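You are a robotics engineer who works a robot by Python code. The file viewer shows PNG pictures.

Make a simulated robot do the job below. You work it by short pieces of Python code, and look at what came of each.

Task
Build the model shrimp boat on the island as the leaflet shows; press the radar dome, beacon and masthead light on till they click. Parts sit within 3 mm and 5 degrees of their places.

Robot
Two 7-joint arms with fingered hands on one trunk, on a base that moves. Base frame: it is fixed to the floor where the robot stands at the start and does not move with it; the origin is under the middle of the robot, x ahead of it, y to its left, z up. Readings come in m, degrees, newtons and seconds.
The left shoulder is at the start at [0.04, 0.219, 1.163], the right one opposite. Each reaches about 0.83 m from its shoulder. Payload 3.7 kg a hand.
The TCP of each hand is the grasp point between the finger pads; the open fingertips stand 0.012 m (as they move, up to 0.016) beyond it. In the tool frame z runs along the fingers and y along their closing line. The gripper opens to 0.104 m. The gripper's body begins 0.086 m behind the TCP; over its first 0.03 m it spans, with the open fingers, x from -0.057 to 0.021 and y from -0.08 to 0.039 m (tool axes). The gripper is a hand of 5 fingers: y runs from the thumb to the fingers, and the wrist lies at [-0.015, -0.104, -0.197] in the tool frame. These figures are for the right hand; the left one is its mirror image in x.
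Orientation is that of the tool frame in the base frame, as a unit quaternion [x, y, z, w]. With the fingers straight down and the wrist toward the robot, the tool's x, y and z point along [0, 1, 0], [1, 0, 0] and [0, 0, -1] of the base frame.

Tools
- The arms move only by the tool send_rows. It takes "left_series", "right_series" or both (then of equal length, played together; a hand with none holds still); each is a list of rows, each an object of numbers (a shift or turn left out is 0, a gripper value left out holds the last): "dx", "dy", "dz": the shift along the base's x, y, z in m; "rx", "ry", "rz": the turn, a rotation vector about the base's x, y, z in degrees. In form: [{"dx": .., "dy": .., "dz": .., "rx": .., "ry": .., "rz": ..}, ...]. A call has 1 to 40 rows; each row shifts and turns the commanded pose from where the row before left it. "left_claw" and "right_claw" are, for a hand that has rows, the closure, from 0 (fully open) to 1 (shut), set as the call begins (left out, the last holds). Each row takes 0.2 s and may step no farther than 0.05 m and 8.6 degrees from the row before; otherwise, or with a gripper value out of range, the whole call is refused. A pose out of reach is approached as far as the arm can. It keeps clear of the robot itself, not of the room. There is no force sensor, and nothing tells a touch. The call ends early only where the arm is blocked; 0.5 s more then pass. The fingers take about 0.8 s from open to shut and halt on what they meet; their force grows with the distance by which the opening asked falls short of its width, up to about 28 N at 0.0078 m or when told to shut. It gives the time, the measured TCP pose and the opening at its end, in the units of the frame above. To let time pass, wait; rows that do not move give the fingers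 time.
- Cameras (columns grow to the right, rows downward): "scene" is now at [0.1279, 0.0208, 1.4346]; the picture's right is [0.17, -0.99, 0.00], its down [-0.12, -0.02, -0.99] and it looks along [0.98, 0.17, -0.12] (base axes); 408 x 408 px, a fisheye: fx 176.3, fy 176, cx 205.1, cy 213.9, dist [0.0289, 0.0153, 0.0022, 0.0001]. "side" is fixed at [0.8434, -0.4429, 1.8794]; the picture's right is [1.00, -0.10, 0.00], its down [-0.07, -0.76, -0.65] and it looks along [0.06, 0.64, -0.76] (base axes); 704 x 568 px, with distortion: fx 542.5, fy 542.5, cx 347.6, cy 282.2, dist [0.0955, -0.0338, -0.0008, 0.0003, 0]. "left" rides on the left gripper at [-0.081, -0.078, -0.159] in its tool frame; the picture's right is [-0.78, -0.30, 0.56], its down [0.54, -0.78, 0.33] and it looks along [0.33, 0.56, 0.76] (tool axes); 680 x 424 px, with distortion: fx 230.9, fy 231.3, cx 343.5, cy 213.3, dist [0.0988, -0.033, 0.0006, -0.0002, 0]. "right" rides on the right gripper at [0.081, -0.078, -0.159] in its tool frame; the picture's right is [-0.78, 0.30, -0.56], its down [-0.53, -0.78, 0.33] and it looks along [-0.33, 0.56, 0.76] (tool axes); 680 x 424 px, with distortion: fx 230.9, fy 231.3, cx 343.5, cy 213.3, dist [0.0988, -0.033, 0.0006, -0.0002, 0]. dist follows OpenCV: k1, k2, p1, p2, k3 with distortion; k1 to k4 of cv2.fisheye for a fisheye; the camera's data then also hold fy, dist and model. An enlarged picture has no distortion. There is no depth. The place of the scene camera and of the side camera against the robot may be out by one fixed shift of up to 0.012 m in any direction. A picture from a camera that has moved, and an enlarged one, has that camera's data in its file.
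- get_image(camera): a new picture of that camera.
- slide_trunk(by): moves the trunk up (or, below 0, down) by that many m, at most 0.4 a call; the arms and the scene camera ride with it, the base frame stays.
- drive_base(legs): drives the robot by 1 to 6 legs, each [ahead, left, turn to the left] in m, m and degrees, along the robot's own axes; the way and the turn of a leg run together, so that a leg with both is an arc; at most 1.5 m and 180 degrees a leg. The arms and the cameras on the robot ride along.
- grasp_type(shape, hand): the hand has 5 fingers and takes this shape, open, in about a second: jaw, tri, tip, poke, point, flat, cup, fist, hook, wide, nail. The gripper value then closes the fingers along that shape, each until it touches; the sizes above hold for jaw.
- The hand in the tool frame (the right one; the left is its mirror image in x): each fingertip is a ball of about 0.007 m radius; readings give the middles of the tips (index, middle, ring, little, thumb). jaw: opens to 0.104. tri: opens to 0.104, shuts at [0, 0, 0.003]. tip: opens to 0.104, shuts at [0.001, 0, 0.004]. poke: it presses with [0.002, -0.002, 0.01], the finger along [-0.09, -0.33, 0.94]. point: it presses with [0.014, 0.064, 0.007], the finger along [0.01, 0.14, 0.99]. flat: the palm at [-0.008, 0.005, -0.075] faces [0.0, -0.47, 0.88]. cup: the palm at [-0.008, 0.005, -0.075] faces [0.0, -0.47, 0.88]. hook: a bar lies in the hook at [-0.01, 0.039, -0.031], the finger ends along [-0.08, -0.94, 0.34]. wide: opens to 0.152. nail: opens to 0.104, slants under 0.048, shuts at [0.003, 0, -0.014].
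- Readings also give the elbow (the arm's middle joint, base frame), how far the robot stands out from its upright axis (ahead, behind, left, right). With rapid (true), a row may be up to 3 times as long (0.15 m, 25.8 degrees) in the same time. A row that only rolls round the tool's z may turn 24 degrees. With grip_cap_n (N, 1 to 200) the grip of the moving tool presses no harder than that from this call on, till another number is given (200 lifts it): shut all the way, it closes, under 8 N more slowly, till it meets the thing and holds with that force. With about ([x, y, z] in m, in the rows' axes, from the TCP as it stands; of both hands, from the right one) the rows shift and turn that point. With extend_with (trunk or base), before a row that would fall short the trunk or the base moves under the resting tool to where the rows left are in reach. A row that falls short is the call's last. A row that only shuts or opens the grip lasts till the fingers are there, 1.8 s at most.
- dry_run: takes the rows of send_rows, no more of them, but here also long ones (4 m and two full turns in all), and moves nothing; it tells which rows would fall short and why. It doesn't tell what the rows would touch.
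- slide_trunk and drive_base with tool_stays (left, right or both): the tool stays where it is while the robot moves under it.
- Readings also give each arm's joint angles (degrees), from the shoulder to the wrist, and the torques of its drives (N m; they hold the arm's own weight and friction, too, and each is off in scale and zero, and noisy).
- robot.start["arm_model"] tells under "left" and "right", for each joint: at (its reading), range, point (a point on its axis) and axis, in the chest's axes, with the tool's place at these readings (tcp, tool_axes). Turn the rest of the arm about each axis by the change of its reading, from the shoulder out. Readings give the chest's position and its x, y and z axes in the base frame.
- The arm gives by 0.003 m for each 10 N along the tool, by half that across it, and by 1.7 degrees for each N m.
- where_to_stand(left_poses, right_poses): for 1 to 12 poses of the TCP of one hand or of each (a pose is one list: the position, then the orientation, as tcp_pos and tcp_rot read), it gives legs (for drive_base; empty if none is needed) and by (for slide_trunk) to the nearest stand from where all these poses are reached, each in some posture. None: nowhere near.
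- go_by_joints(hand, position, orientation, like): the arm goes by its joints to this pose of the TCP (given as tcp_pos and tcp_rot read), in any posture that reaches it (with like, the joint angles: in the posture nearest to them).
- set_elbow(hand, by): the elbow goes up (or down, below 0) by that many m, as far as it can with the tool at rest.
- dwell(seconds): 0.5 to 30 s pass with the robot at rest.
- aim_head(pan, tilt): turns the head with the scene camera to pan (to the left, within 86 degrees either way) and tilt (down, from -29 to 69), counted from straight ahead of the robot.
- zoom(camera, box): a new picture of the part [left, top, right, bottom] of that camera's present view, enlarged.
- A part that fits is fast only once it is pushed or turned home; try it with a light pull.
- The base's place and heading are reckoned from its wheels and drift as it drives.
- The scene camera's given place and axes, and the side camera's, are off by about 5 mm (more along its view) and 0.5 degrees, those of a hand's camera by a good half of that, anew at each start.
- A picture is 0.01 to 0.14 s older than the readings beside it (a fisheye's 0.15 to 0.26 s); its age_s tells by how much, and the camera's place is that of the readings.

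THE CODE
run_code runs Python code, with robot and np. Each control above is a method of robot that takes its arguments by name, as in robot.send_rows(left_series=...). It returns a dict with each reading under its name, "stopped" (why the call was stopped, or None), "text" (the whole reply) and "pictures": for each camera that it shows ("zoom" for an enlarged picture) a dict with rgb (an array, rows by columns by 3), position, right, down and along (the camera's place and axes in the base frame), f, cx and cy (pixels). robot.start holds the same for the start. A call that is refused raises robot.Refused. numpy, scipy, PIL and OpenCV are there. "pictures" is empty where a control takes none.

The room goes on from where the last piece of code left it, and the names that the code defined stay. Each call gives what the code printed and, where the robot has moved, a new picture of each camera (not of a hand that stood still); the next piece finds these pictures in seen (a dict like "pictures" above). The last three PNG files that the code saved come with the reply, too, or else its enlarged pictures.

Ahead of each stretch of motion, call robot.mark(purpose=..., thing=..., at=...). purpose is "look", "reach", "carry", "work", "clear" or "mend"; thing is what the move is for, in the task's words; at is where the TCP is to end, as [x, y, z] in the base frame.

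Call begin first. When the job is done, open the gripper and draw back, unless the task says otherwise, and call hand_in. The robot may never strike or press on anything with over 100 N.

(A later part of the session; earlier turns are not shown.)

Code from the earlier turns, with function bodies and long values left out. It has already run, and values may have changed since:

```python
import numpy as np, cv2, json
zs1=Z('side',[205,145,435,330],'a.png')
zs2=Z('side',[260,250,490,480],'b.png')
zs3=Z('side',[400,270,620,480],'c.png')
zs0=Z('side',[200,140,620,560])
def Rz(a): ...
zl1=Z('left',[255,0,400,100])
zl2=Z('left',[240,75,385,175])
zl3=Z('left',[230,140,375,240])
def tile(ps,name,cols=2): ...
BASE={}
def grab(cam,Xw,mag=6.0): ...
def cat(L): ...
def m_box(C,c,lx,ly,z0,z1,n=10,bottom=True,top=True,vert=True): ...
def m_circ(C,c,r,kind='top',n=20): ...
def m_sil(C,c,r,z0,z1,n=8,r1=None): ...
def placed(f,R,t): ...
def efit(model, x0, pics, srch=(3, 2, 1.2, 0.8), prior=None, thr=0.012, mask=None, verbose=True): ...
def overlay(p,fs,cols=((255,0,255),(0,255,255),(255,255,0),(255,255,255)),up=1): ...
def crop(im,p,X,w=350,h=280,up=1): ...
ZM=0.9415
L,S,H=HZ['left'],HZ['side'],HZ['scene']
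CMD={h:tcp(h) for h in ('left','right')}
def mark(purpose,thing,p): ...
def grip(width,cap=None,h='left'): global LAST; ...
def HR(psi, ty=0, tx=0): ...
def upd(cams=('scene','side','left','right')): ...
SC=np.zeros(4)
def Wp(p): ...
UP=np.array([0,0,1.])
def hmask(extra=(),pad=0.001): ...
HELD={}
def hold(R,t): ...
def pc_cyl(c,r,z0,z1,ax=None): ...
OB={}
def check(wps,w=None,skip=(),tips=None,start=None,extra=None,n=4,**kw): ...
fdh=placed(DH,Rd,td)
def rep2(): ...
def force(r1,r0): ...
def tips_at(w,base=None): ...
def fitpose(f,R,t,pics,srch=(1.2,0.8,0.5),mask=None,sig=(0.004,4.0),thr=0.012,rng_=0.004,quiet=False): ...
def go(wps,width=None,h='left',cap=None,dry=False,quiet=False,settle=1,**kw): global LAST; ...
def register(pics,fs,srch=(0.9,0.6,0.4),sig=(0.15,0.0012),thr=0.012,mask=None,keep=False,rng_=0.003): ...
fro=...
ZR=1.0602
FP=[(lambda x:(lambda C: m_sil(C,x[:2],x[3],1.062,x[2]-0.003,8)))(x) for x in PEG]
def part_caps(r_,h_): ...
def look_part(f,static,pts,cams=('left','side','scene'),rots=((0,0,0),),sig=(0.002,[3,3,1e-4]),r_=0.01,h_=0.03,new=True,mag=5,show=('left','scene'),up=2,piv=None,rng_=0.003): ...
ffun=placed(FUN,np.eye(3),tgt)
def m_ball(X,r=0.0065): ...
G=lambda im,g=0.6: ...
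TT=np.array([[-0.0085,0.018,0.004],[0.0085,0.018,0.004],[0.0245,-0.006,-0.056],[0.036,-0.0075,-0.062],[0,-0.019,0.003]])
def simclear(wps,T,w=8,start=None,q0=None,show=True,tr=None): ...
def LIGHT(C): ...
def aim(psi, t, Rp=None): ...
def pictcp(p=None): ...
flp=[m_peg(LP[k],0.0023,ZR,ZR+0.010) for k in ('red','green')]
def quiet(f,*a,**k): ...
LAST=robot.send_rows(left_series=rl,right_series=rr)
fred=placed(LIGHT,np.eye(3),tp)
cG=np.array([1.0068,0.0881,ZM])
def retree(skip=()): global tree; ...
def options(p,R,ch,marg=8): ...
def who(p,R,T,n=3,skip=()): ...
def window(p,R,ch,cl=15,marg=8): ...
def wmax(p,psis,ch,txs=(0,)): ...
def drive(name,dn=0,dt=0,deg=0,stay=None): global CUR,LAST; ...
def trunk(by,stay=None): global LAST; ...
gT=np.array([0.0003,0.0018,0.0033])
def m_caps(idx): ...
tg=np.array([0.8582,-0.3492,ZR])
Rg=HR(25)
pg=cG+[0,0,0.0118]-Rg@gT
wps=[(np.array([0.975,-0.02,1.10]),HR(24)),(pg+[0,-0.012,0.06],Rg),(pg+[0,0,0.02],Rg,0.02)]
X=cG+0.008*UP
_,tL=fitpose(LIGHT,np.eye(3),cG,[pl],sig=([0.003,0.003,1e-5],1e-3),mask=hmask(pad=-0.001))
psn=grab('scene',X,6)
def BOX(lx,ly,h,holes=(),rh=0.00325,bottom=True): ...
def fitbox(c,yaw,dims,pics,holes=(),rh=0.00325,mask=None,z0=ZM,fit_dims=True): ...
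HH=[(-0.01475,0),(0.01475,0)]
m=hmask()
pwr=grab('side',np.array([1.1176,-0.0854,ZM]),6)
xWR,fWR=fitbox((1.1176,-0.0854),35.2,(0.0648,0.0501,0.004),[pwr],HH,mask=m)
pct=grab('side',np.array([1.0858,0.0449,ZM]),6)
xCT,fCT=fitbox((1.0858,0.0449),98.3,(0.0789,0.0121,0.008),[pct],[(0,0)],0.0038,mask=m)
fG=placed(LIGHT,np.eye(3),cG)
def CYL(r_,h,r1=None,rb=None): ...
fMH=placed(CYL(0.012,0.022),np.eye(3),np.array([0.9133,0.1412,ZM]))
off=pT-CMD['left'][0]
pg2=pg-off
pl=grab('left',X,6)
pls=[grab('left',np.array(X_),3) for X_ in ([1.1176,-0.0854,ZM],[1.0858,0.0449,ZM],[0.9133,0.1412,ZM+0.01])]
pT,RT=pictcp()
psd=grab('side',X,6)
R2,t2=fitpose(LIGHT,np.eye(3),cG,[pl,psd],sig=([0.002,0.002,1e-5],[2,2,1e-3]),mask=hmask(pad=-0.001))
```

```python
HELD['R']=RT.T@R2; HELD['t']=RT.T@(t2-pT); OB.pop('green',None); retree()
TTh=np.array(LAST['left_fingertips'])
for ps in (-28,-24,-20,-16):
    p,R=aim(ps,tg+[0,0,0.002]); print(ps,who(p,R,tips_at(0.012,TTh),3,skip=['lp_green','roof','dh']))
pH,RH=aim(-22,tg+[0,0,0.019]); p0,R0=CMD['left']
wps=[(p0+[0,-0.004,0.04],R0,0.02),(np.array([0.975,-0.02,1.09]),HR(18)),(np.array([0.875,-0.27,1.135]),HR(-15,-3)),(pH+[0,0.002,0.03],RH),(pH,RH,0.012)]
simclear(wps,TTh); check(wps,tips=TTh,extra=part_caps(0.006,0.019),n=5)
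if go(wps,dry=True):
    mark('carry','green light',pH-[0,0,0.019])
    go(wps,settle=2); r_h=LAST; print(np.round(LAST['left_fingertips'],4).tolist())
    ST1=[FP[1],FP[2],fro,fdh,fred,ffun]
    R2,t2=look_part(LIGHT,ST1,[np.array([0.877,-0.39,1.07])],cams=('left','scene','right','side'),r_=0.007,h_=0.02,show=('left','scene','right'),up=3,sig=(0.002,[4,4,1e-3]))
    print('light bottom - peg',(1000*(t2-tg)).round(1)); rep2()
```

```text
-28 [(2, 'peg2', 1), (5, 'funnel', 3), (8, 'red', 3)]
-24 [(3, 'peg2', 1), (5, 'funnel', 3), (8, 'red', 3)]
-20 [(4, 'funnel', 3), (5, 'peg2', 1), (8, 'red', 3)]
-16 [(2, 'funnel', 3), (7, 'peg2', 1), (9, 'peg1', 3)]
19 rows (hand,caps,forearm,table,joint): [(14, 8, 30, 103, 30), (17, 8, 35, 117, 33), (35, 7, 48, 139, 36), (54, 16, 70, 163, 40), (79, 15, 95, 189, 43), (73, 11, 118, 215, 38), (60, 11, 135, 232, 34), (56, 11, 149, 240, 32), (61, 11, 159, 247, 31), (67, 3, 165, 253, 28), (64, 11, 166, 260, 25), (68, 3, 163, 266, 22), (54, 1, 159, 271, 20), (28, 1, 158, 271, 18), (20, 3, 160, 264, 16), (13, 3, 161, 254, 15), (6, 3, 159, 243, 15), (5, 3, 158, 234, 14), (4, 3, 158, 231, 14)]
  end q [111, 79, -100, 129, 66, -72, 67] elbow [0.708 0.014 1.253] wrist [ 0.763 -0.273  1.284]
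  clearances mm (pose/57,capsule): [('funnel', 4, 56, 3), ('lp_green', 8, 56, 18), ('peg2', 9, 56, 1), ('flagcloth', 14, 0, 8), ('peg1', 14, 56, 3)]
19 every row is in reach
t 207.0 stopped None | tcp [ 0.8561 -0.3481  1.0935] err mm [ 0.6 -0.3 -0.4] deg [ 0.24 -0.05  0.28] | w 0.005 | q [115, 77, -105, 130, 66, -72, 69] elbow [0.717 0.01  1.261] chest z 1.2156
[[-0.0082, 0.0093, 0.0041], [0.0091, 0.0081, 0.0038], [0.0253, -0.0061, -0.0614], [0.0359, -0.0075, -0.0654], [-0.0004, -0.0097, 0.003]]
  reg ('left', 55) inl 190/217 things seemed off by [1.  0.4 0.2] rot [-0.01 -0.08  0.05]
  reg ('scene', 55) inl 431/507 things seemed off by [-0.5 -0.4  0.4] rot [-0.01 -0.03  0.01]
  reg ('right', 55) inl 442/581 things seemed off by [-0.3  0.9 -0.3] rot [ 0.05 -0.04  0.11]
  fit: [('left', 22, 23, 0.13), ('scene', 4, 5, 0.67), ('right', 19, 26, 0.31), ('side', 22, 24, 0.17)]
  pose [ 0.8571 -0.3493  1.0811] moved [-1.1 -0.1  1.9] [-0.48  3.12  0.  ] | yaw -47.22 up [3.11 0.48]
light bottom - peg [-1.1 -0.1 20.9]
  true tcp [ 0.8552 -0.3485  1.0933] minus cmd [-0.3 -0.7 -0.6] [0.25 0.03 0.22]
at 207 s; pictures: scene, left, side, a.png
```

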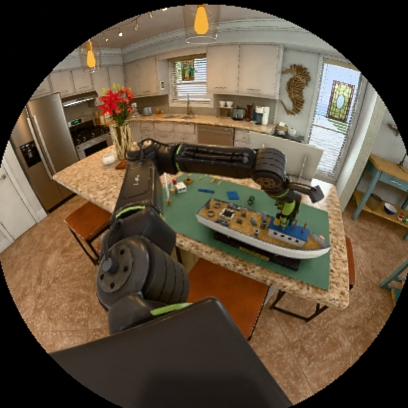

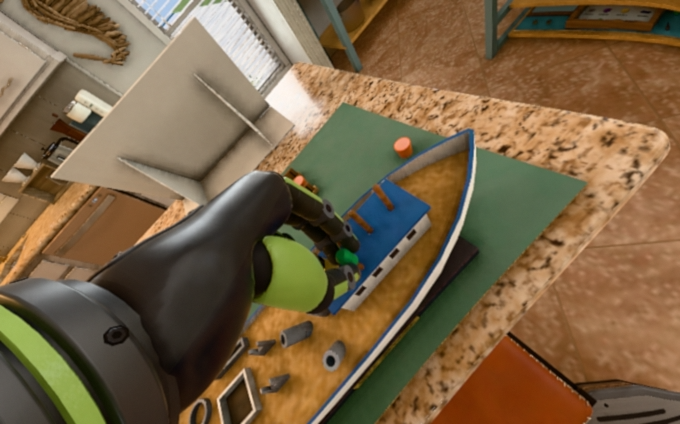

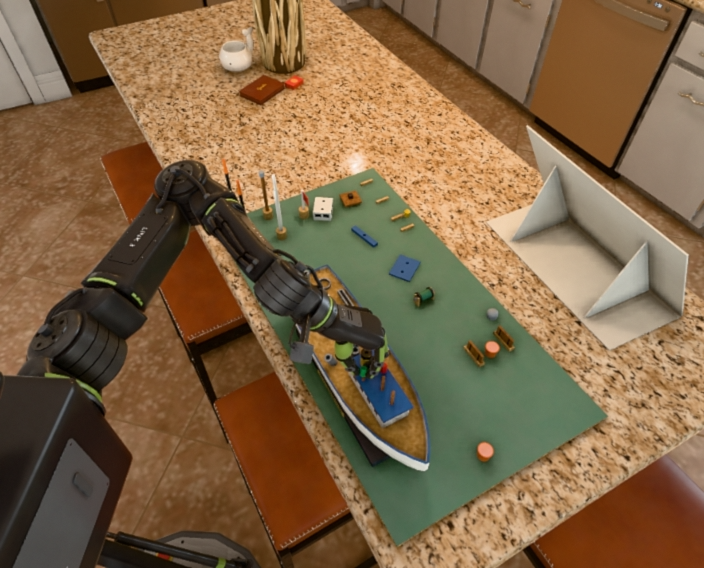

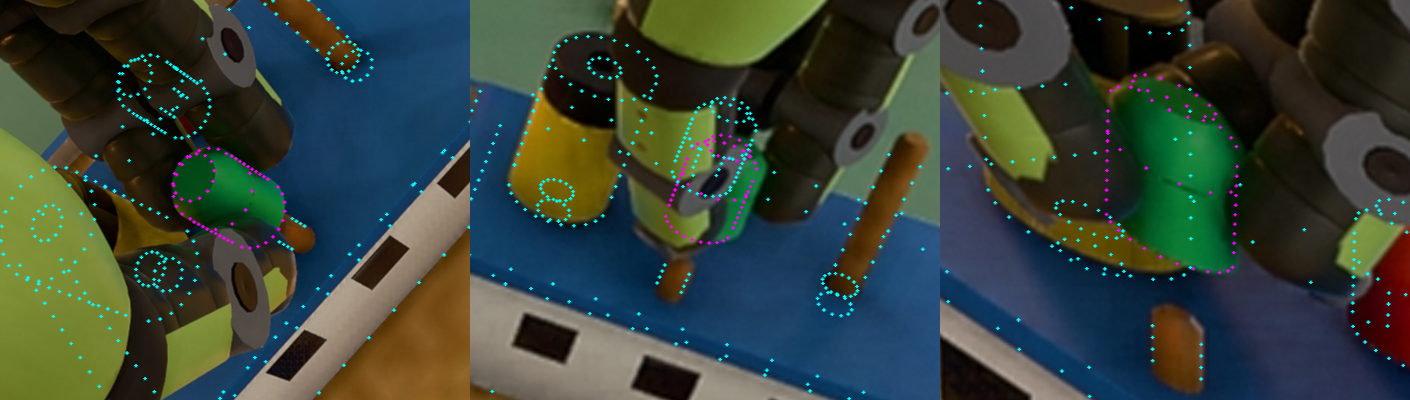

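```python
def views(X,fs,cams=('left','side','scene','right'),ups=(2,4,5,2),name='a.png',raw=True,g=0.7,size=(375,380)):
    ps=[grab(c,X,6) for c in cams]
    ims=[G(crop(overlay(p,fs,up=u),p,X,size[0],size[1],u),g) for p,u in zip(ps,ups)]
    if raw: ims+=[G(crop(overlay(p,[],up=u),p,X,size[0],size[1],u),g) for p,u in zip(ps,ups)]
    tile(ims,name,len(cams)); return ps
ps=views(t2+0.002*UP,[placed(LIGHT,R2,t2),flp[1]],ups=(1,3,4,2))
print([p.get('age_s') for p in ps])
```

```text
[0.053, 0.024, 0.225, 0.05]
at 207 s; pictures: a.png
```

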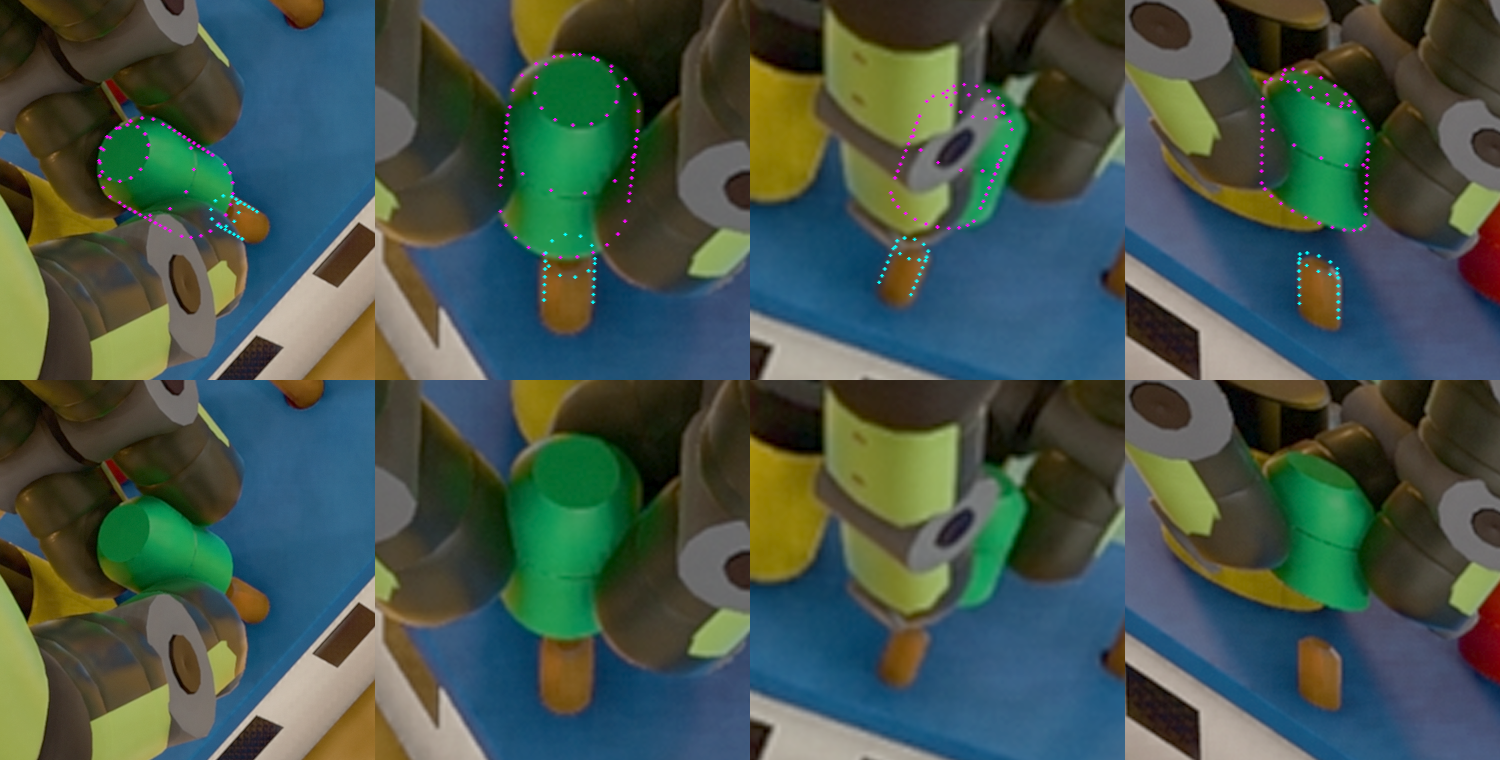

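```python
pT,RT=pictcp(); Tn=np.array(LAST['left_fingertips'])
balls=[m_ball(pT+RT@Tn[i]*(1+SC[0]),r_) for i,r_ in ((0,0.0068),(4,0.008))]
X=t2+0.012*UP
ps=views(X,[placed(LIGHT,R2,t2),lambda C:cat([g(C) for g in [flp[1],ffun,FP[1],FP[2]]])]+balls,cams=('scene','right','side'),ups=(3,1,2),raw=False,size=(500,480))
for p in ps: print(p['cam'],Wp(p)['position'].round(3),p['f'],p['cx'],p['cy'])
print(Wp(BASE['left'])['position'])
```

```text
scene [ 0.44  -0.321  1.421] 830.6 -226.2 154.9
right [ 0.345 -0.734  1.454] 1325.0 1784.7 1185.3
side [ 0.616 -0.745  1.87 ] 3259.9 258.2 -241.1
[ 0.7563 -0.3776  1.2502]
at 207 s; pictures: a.png
```

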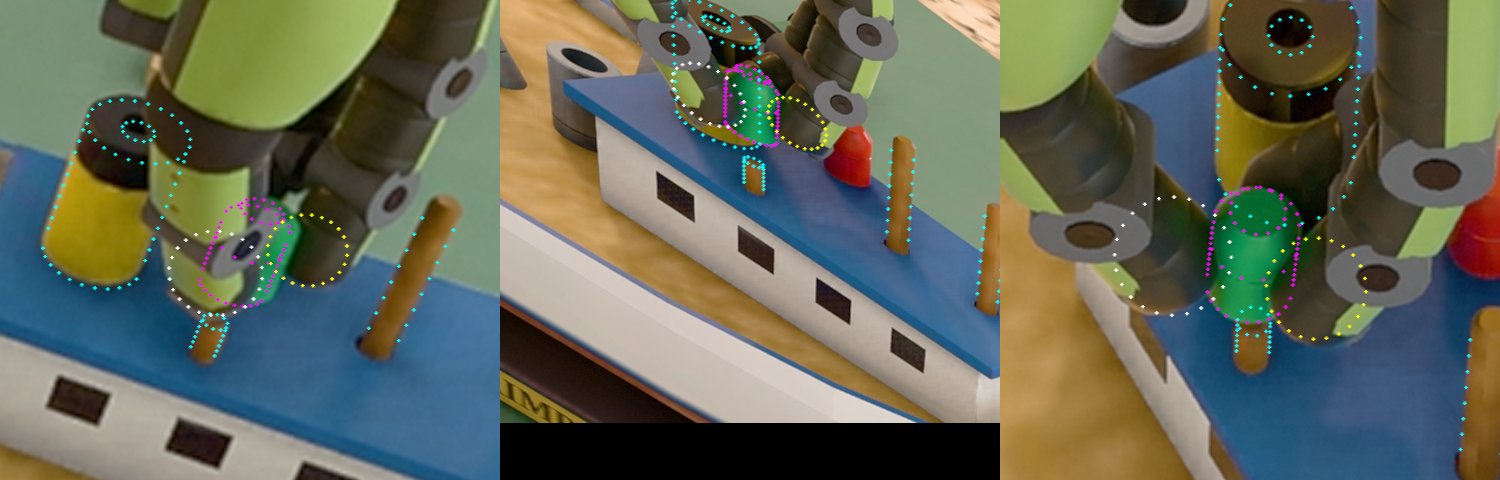

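```python
hold(R2,t2)
pA,RA=aim(-21,tg+[0,0,0.0118]); print(who(pA-[0,0,0.01],RA,tips_at(0.012,TTh),3,skip=['lp_green','roof','dh']))
mark('carry','green light',pA-[0,0,0.0118])
go([(pA,RA,0.005)],settle=2); force(LAST,r_h); r_h=LAST
R2,t2=look_part(LIGHT,ST1,[np.array([0.877,-0.39,1.07])],cams=('left','scene','right','side'),r_=0.007,h_=0.02,show=('left',),up=3,sig=(0.002,[4,4,1e-3]))
print('light bottom - peg',(1000*(t2-tg)).round(1)); rep2()
ps=views(t2+0.002*UP,[placed(LIGHT,R2,t2),flp[1]],ups=(1,3,4,2))
```

```text
[(4, 'funnel', 3), (4, 'peg2', 1), (8, 'red', 3)]
t 208.2 stopped None | tcp [ 0.8565 -0.3503  1.0836] err mm [ 0.6 -2.5 -1.1] deg [0.02 0.19 0.08] | w 0.0033 | q [113, 77, -106, 132, 60, -72, 73] elbow [0.718 0.009 1.255] chest z 1.2156
  dtorque [ 0.43  0.3  -0.14 -0.15  0.03 -0.13 -0.05] force on hand ~ [ 0.2 -1.2 -0.8]
  reg ('left', 56) inl 168/191 things seemed off by [ 2.1 -0.5  0.6] rot [ 0.   -0.04  0.06]
  reg ('scene', 56) inl 413/484 things seemed off by [-0.3 -0.3  0.3] rot [-0.02 -0.03 -0.  ]
  reg ('right', 56) inl 391/512 things seemed off by [-0.1  0.9 -0.4] rot [ 0.04 -0.    0.1 ]
  fit: [('left', 26, 32, 0.13), ('scene', 13, 13, 0.19), ('right', 27, 30, 0.15), ('side', 27, 35, 0.22)]
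  pose [ 0.8577 -0.35    1.0713] moved [-0.5 -0.8 -0.7] [-1.61 -4.07 -0.  ] | yaw -46.07 up [-4.07  1.61]
light bottom - peg [-0.5 -0.8 11.1]
  true tcp [ 0.8545 -0.3498  1.0831] minus cmd [-1.4 -2.  -1.7] [0.02 0.22 0.02]
at 208 s; pictures: scene, left, side, a.png
```

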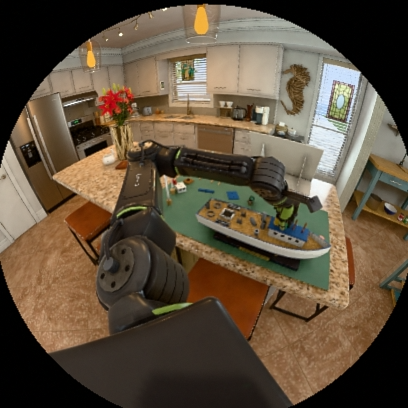

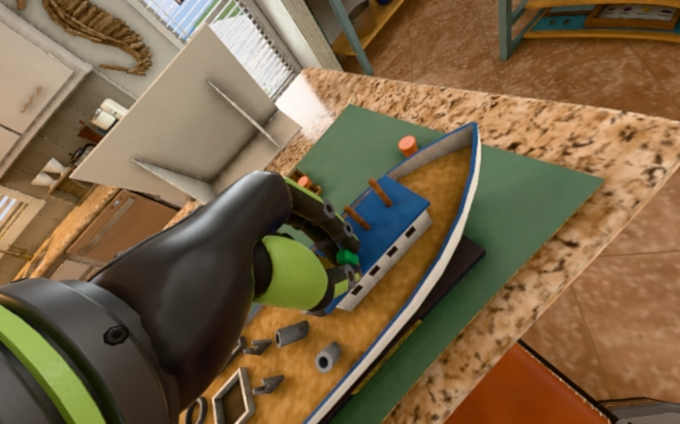

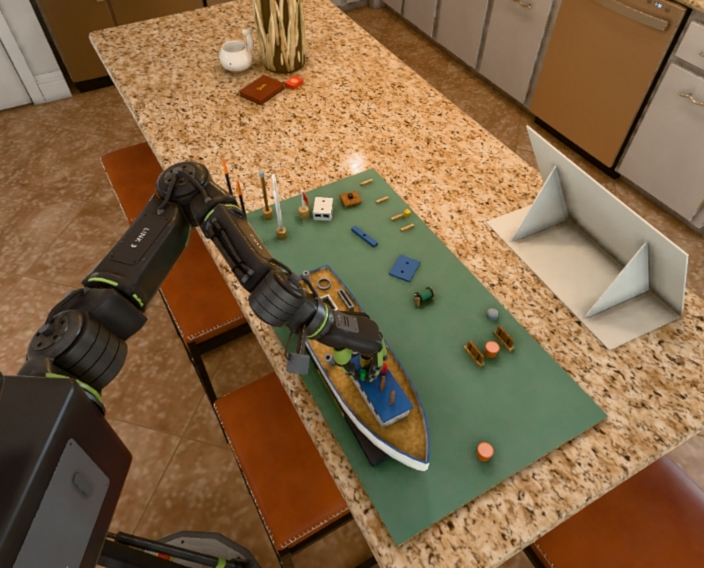

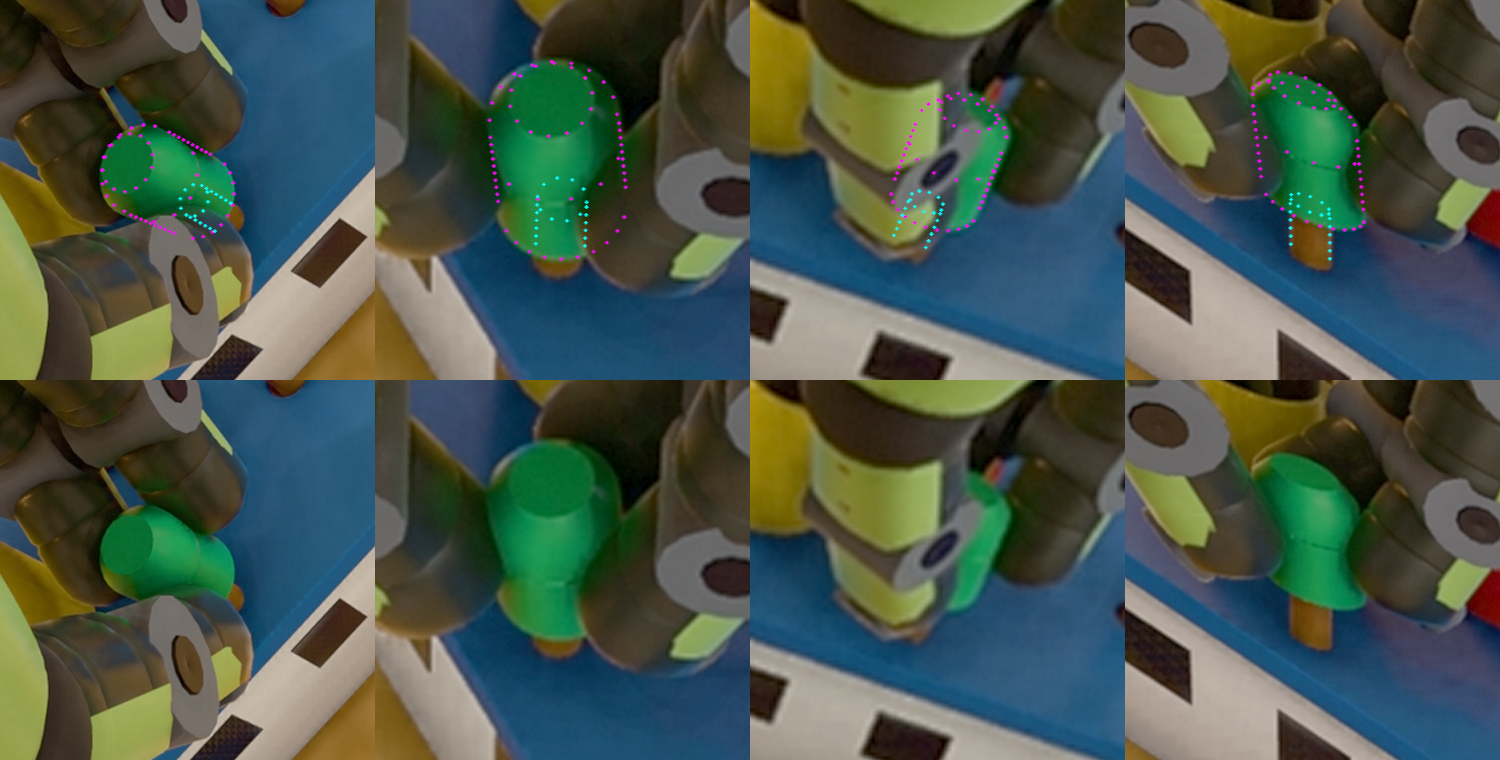

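```python
hold(R2,t2)
pA,RA=aim(-20,tg+[0,0,0.0112]); pB=pA-[0,0,0.0062]
mark('carry','green light',pA-[0,0,0.0105])
go([(pA,RA,0.004),(pB,RA,0.003)],settle=2); force(LAST,r_h)
R2,t2=look_part(LIGHT,ST1,[np.array([0.877,-0.39,1.07])],cams=('left','scene','right','side'),r_=0.007,h_=0.02,show=('left',),up=3,sig=(0.002,[4,4,1e-3]))
print('light bottom - peg',(1000*(t2-tg)).round(1)); rep2()
ps=views(t2+0.004*UP,[placed(LIGHT,R2,t2),flp[1]],ups=(1,3,4,2))
```

```text
t 209.5 stopped None | tcp [ 0.8585 -0.3484  1.0782] err mm [ 1.2 -1.1 -0.6] deg [0.08 0.21 0.06] | w 0.0031 | q [113, 75, -105, 129, 65, -73, 71] elbow [0.723 0.001 1.258] chest z 1.2156
  dtorque [ 0.43  0.2   0.28  0.12 -0.01 -0.03  0.08] force on hand ~ [ 0.8 -0.9 -1.4]
  reg ('left', 57) inl 164/185 things seemed off by [ 1.8 -0.6 -0.8] rot [ 0.02 -0.    0.02]
  reg ('scene', 57) inl 412/490 things seemed off by [-0.3 -0.5  0.4] rot [-0.02 -0.03 -0.01]
  reg ('right', 57) inl 406/496 things seemed off by [-0.2  0.8 -0.3] rot [0.05 0.03 0.08]
  fit: [('left', 27, 30, 0.08), ('scene', 16, 17, 0.09), ('right', 27, 28, 0.09), ('side', 23, 31, 0.19)]
  pose [ 0.8585 -0.3492  1.0654] moved [ 0.3 -0.   0.2] [-0.71  0.3   0.  ] | yaw -45.17 up [0.3  0.71]
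light bottom - peg [ 0.3 -0.   5.2]
  true tcp [ 0.8567 -0.3478  1.079 ] minus cmd [-0.6 -0.5  0.2] [0.06 0.21 0.04]
at 210 s; pictures: scene, left, side, a.png
```

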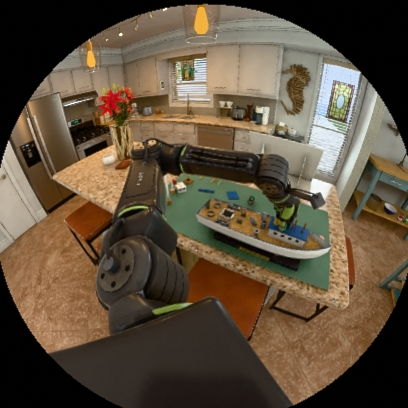

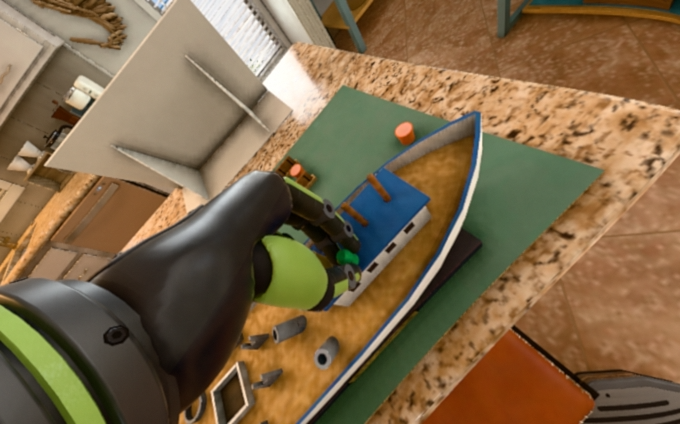

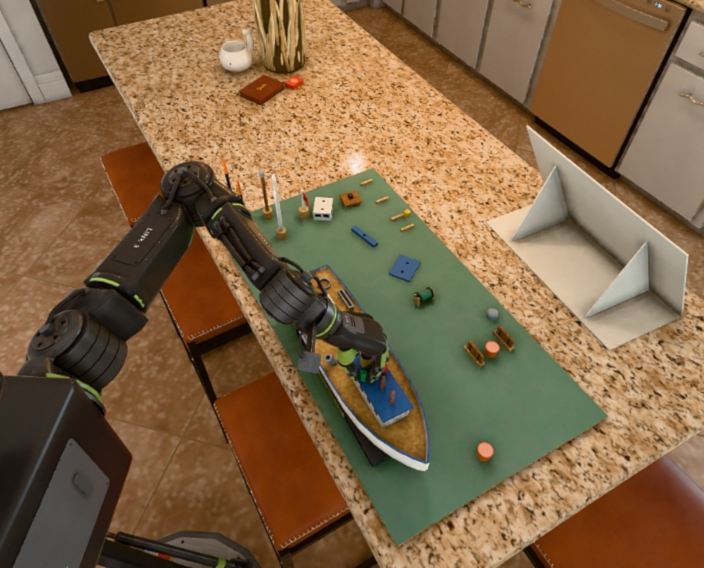

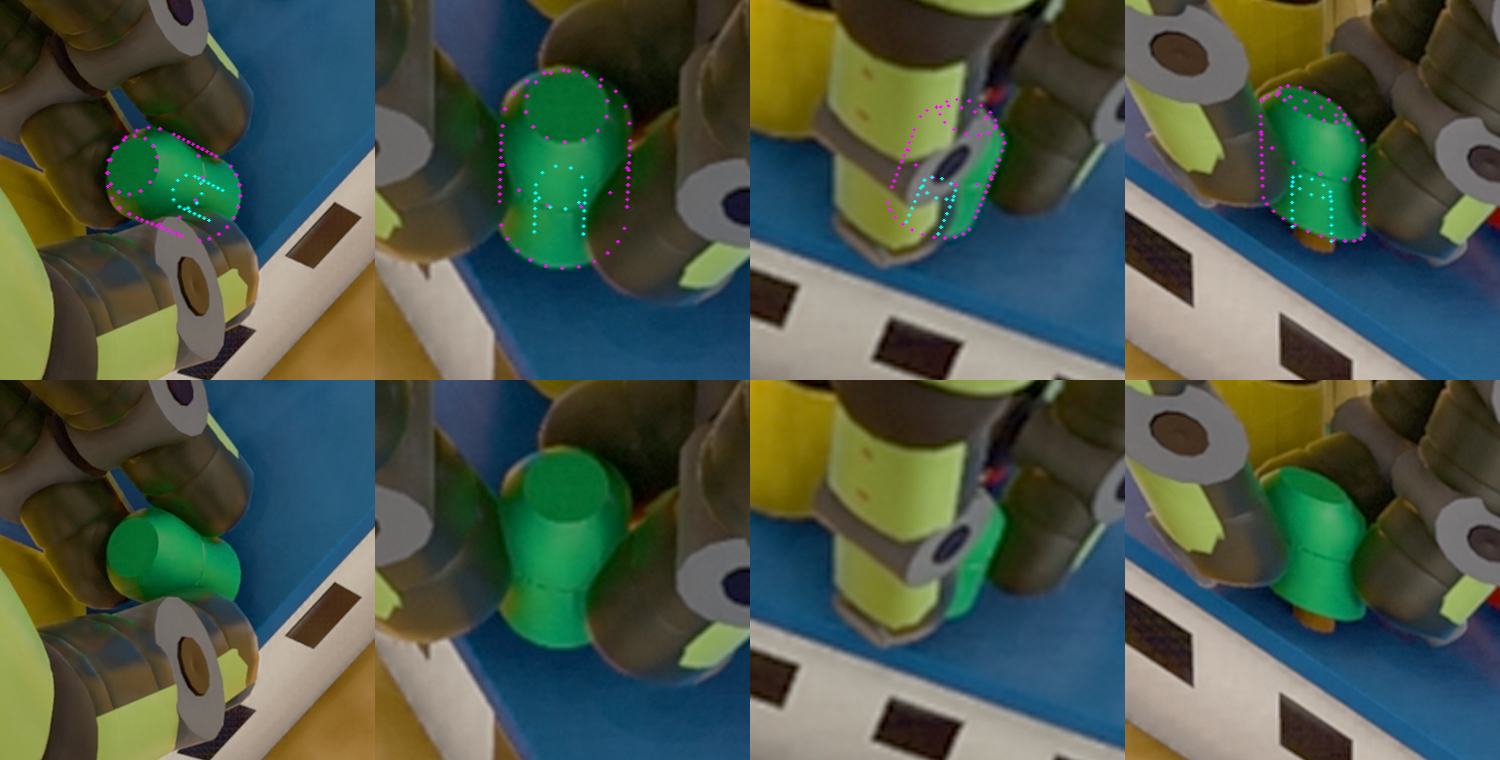

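```python
pC=pB-[0,0,0.0045]
mark('carry','green light',pC)
go([(pC,RA,0.004)],settle=0,quiet=True)
p0,R0=CMD['left']; wl=[(p0+[0,0,0.03],R0,0.012),(p0+[0.004,0.012,0.065],HR(-12),0.025)]
mark('clear','green light',wl[-1][0])
grip(0.0125,cap=3)
go(wl,settle=1)
upd(); X=tg+0.008*UP
ps=[grab(c,X,6) for c in ('left','side','scene','right')]
quiet(register,[ps[0],grab('left',np.array([0.877,-0.40,1.07]),3)],ST1,mask=hmask()); quiet(register,[ps[2]],ST1,mask=hmask()); quiet(register,[ps[3]],ST1,mask=hmask())
Rr_,tr_=fitpose(LIGHT,np.eye(3),tg,ps,mask=hmask(),sig=(0.002,[3,3,1e-3])); print((1000*(tr_-tg)).round(1))
fgreen=placed(LIGHT,np.eye(3),tg); OB['green']=pc_cyl(tg,0.006,ZR,ZR+0.019); OB.pop('lp_green',None); retree()
tile([crop(overlay(p,[placed(LIGHT,Rr_,tr_),ffun,fred],up=u),p,X,375,380,u) for p,u in zip(ps,(1,2,3,1))],'a.png',4)
import os,glob
print(sorted(glob.glob('*.png'))[-80:])
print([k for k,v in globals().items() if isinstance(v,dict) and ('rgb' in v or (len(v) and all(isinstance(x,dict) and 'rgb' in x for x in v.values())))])
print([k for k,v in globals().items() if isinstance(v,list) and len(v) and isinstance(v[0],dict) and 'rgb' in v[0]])
```

```text
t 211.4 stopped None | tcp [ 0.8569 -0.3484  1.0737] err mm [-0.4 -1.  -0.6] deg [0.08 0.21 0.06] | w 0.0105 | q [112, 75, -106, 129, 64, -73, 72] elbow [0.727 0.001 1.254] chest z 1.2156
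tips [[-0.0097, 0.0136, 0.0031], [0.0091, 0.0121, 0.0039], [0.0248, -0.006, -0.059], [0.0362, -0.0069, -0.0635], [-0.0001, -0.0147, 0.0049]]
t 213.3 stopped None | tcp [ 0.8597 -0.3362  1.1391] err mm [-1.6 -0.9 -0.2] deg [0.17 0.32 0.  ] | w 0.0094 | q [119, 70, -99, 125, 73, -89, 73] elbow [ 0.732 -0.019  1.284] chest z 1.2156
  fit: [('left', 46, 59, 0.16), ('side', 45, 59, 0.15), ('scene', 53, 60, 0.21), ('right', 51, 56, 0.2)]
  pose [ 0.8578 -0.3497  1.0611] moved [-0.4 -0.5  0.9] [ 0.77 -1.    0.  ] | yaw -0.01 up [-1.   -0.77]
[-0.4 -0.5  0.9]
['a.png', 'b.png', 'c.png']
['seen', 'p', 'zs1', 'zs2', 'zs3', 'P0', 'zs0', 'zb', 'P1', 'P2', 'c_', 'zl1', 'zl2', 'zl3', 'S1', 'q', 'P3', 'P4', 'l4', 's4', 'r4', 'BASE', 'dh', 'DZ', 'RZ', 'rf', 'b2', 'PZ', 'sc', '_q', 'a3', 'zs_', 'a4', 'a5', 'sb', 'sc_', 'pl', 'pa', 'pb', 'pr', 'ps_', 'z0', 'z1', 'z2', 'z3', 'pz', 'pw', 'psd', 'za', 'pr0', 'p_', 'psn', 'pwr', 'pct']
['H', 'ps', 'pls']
at 213 s; pictures: scene, left, side, a.png
```

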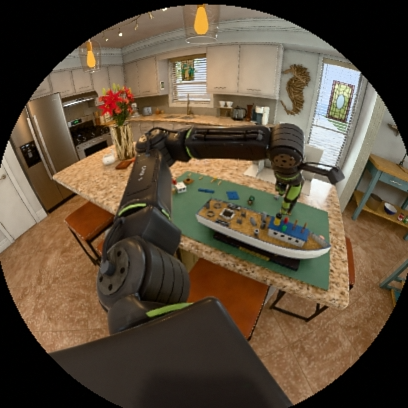

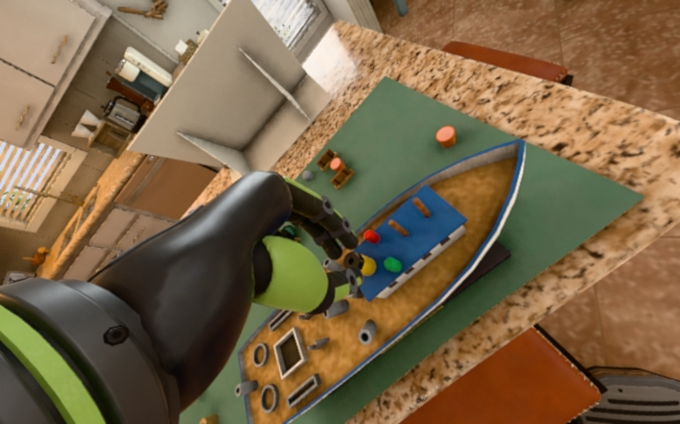

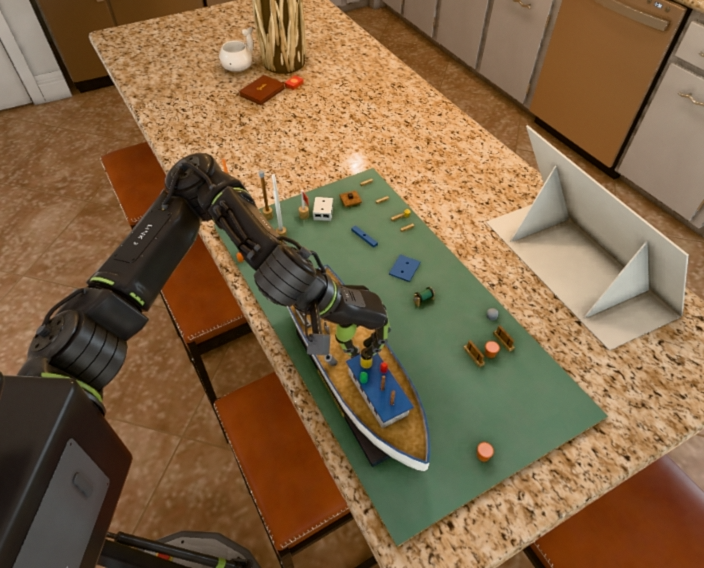

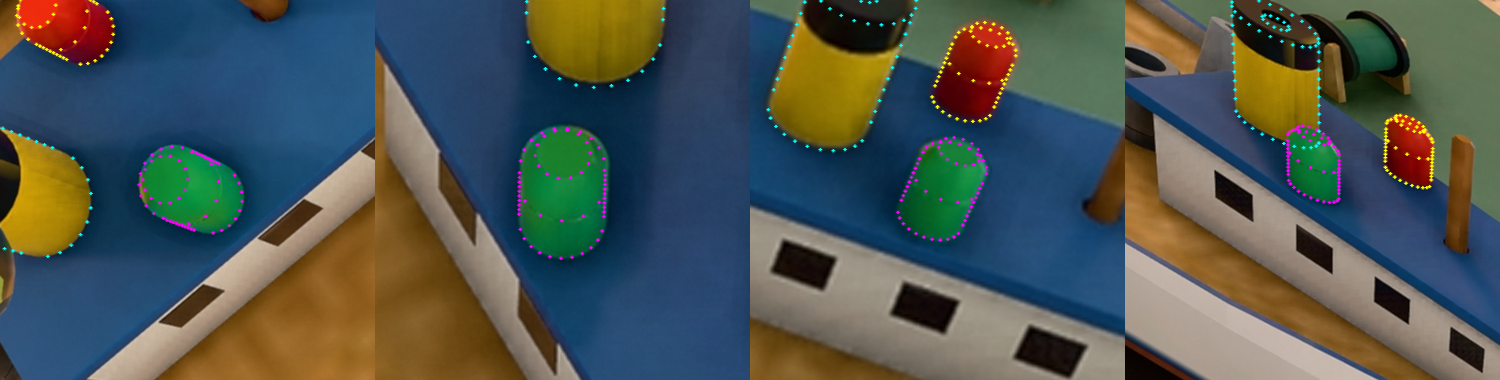

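```python
for k in ('zs0','zs1','zs2','zs3','zl1','zl2','zl3','zb','l4','s4','r4'):
    v=globals()[k]; print(k,v['rgb'].shape if 'rgb' in v else list(v.keys()))
tile([zl1,zl2,zl3],'a.png',2); tile([zs0,zs1,zs2,zs3],'b.png',2)
print(len(H),[h['rgb'].shape for h in H][:20])
```

```text
zs0 (570, 704, 3)
zs1 (570, 704, 3)
zs2 (570, 704, 3)
zs3 (570, 704, 3)
zl1 (423, 680, 3)
zl2 (423, 680, 3)
zl3 (423, 680, 3)
zb (423, 680, 3)
l4 (423, 680, 3)
s4 (408, 408, 3)
r4 (423, 680, 3)
2 [(408, 408, 3), (408, 408, 3)]
at 213 s; pictures: a.png, b.png
```

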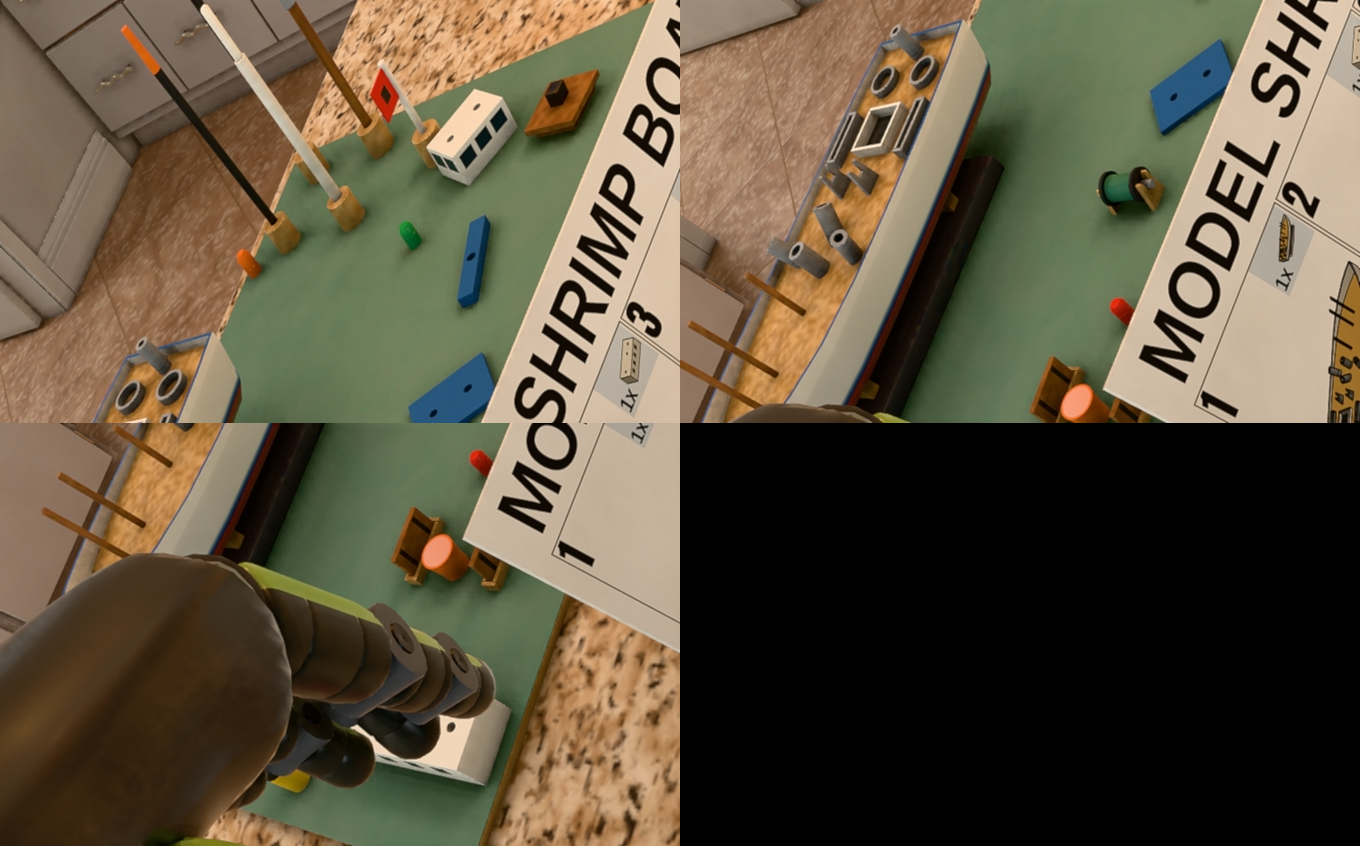

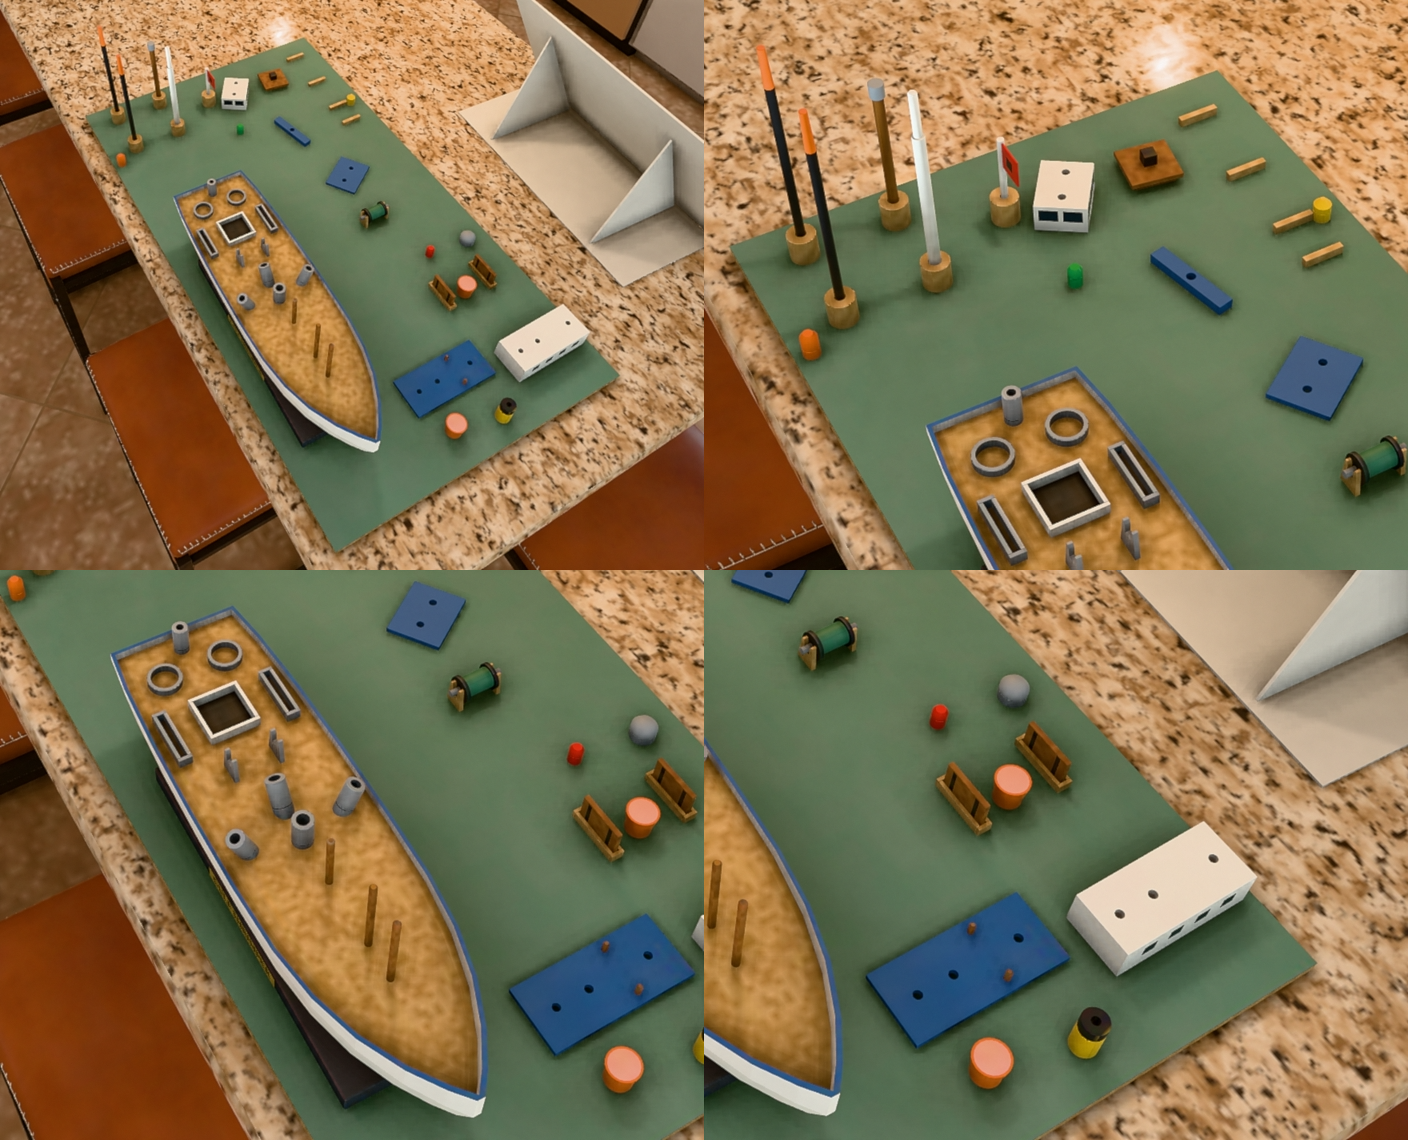

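```python
allp=[]
for k,v in list(globals().items()):
    if isinstance(v,dict) and 'rgb' in v: allp.append((k,v))
    elif isinstance(v,dict) and len(v) and all(isinstance(x,dict) and 'rgb' in x for x in v.values()): allp+=[(k+'.'+str(j),x) for j,x in v.items()]
    elif isinstance(v,list) and len(v) and isinstance(v[0],dict) and 'rgb' in v[0]: allp+=[(k+'.%d'%j,x) for j,x in enumerate(v)]
far=[(k,v) for k,v in allp if np.linalg.norm(np.array(v['position'])[:2]-[0.843,-0.443])>0.02 and (v.get('st') not in ('A','B','C'))]
print([k for k,v in far])
ims=[]
for k,v in far:
    im=cv2.resize(v['rgb'].astype(np.uint8),(300,220)); cv2.putText(im,k,(5,20),0,0.7,(255,0,255),2); ims.append(im)
tile(ims,'a.png',5)
```

```text
['seen.scene', 'seen.right', 'seen.left', 'P0.scene', 'P0.right', 'P0.left', 'zb', 'P1.scene', 'P1.right', 'P1.left', 'P2.scene', 'P2.right', 'P2.left', 'zl1', 'zl2', 'zl3', 'P3.scene', 'P3.right', 'P3.left', 'P4.scene', 'P4.right', 'P4.left', 'l4', 's4', 'r4', 'dh', 'rf', '_q', 'pa', 'pb', 'v', 'z0', 'z1', 'z2', 'z3', 'p_']
at 213 s; pictures: a.png
```

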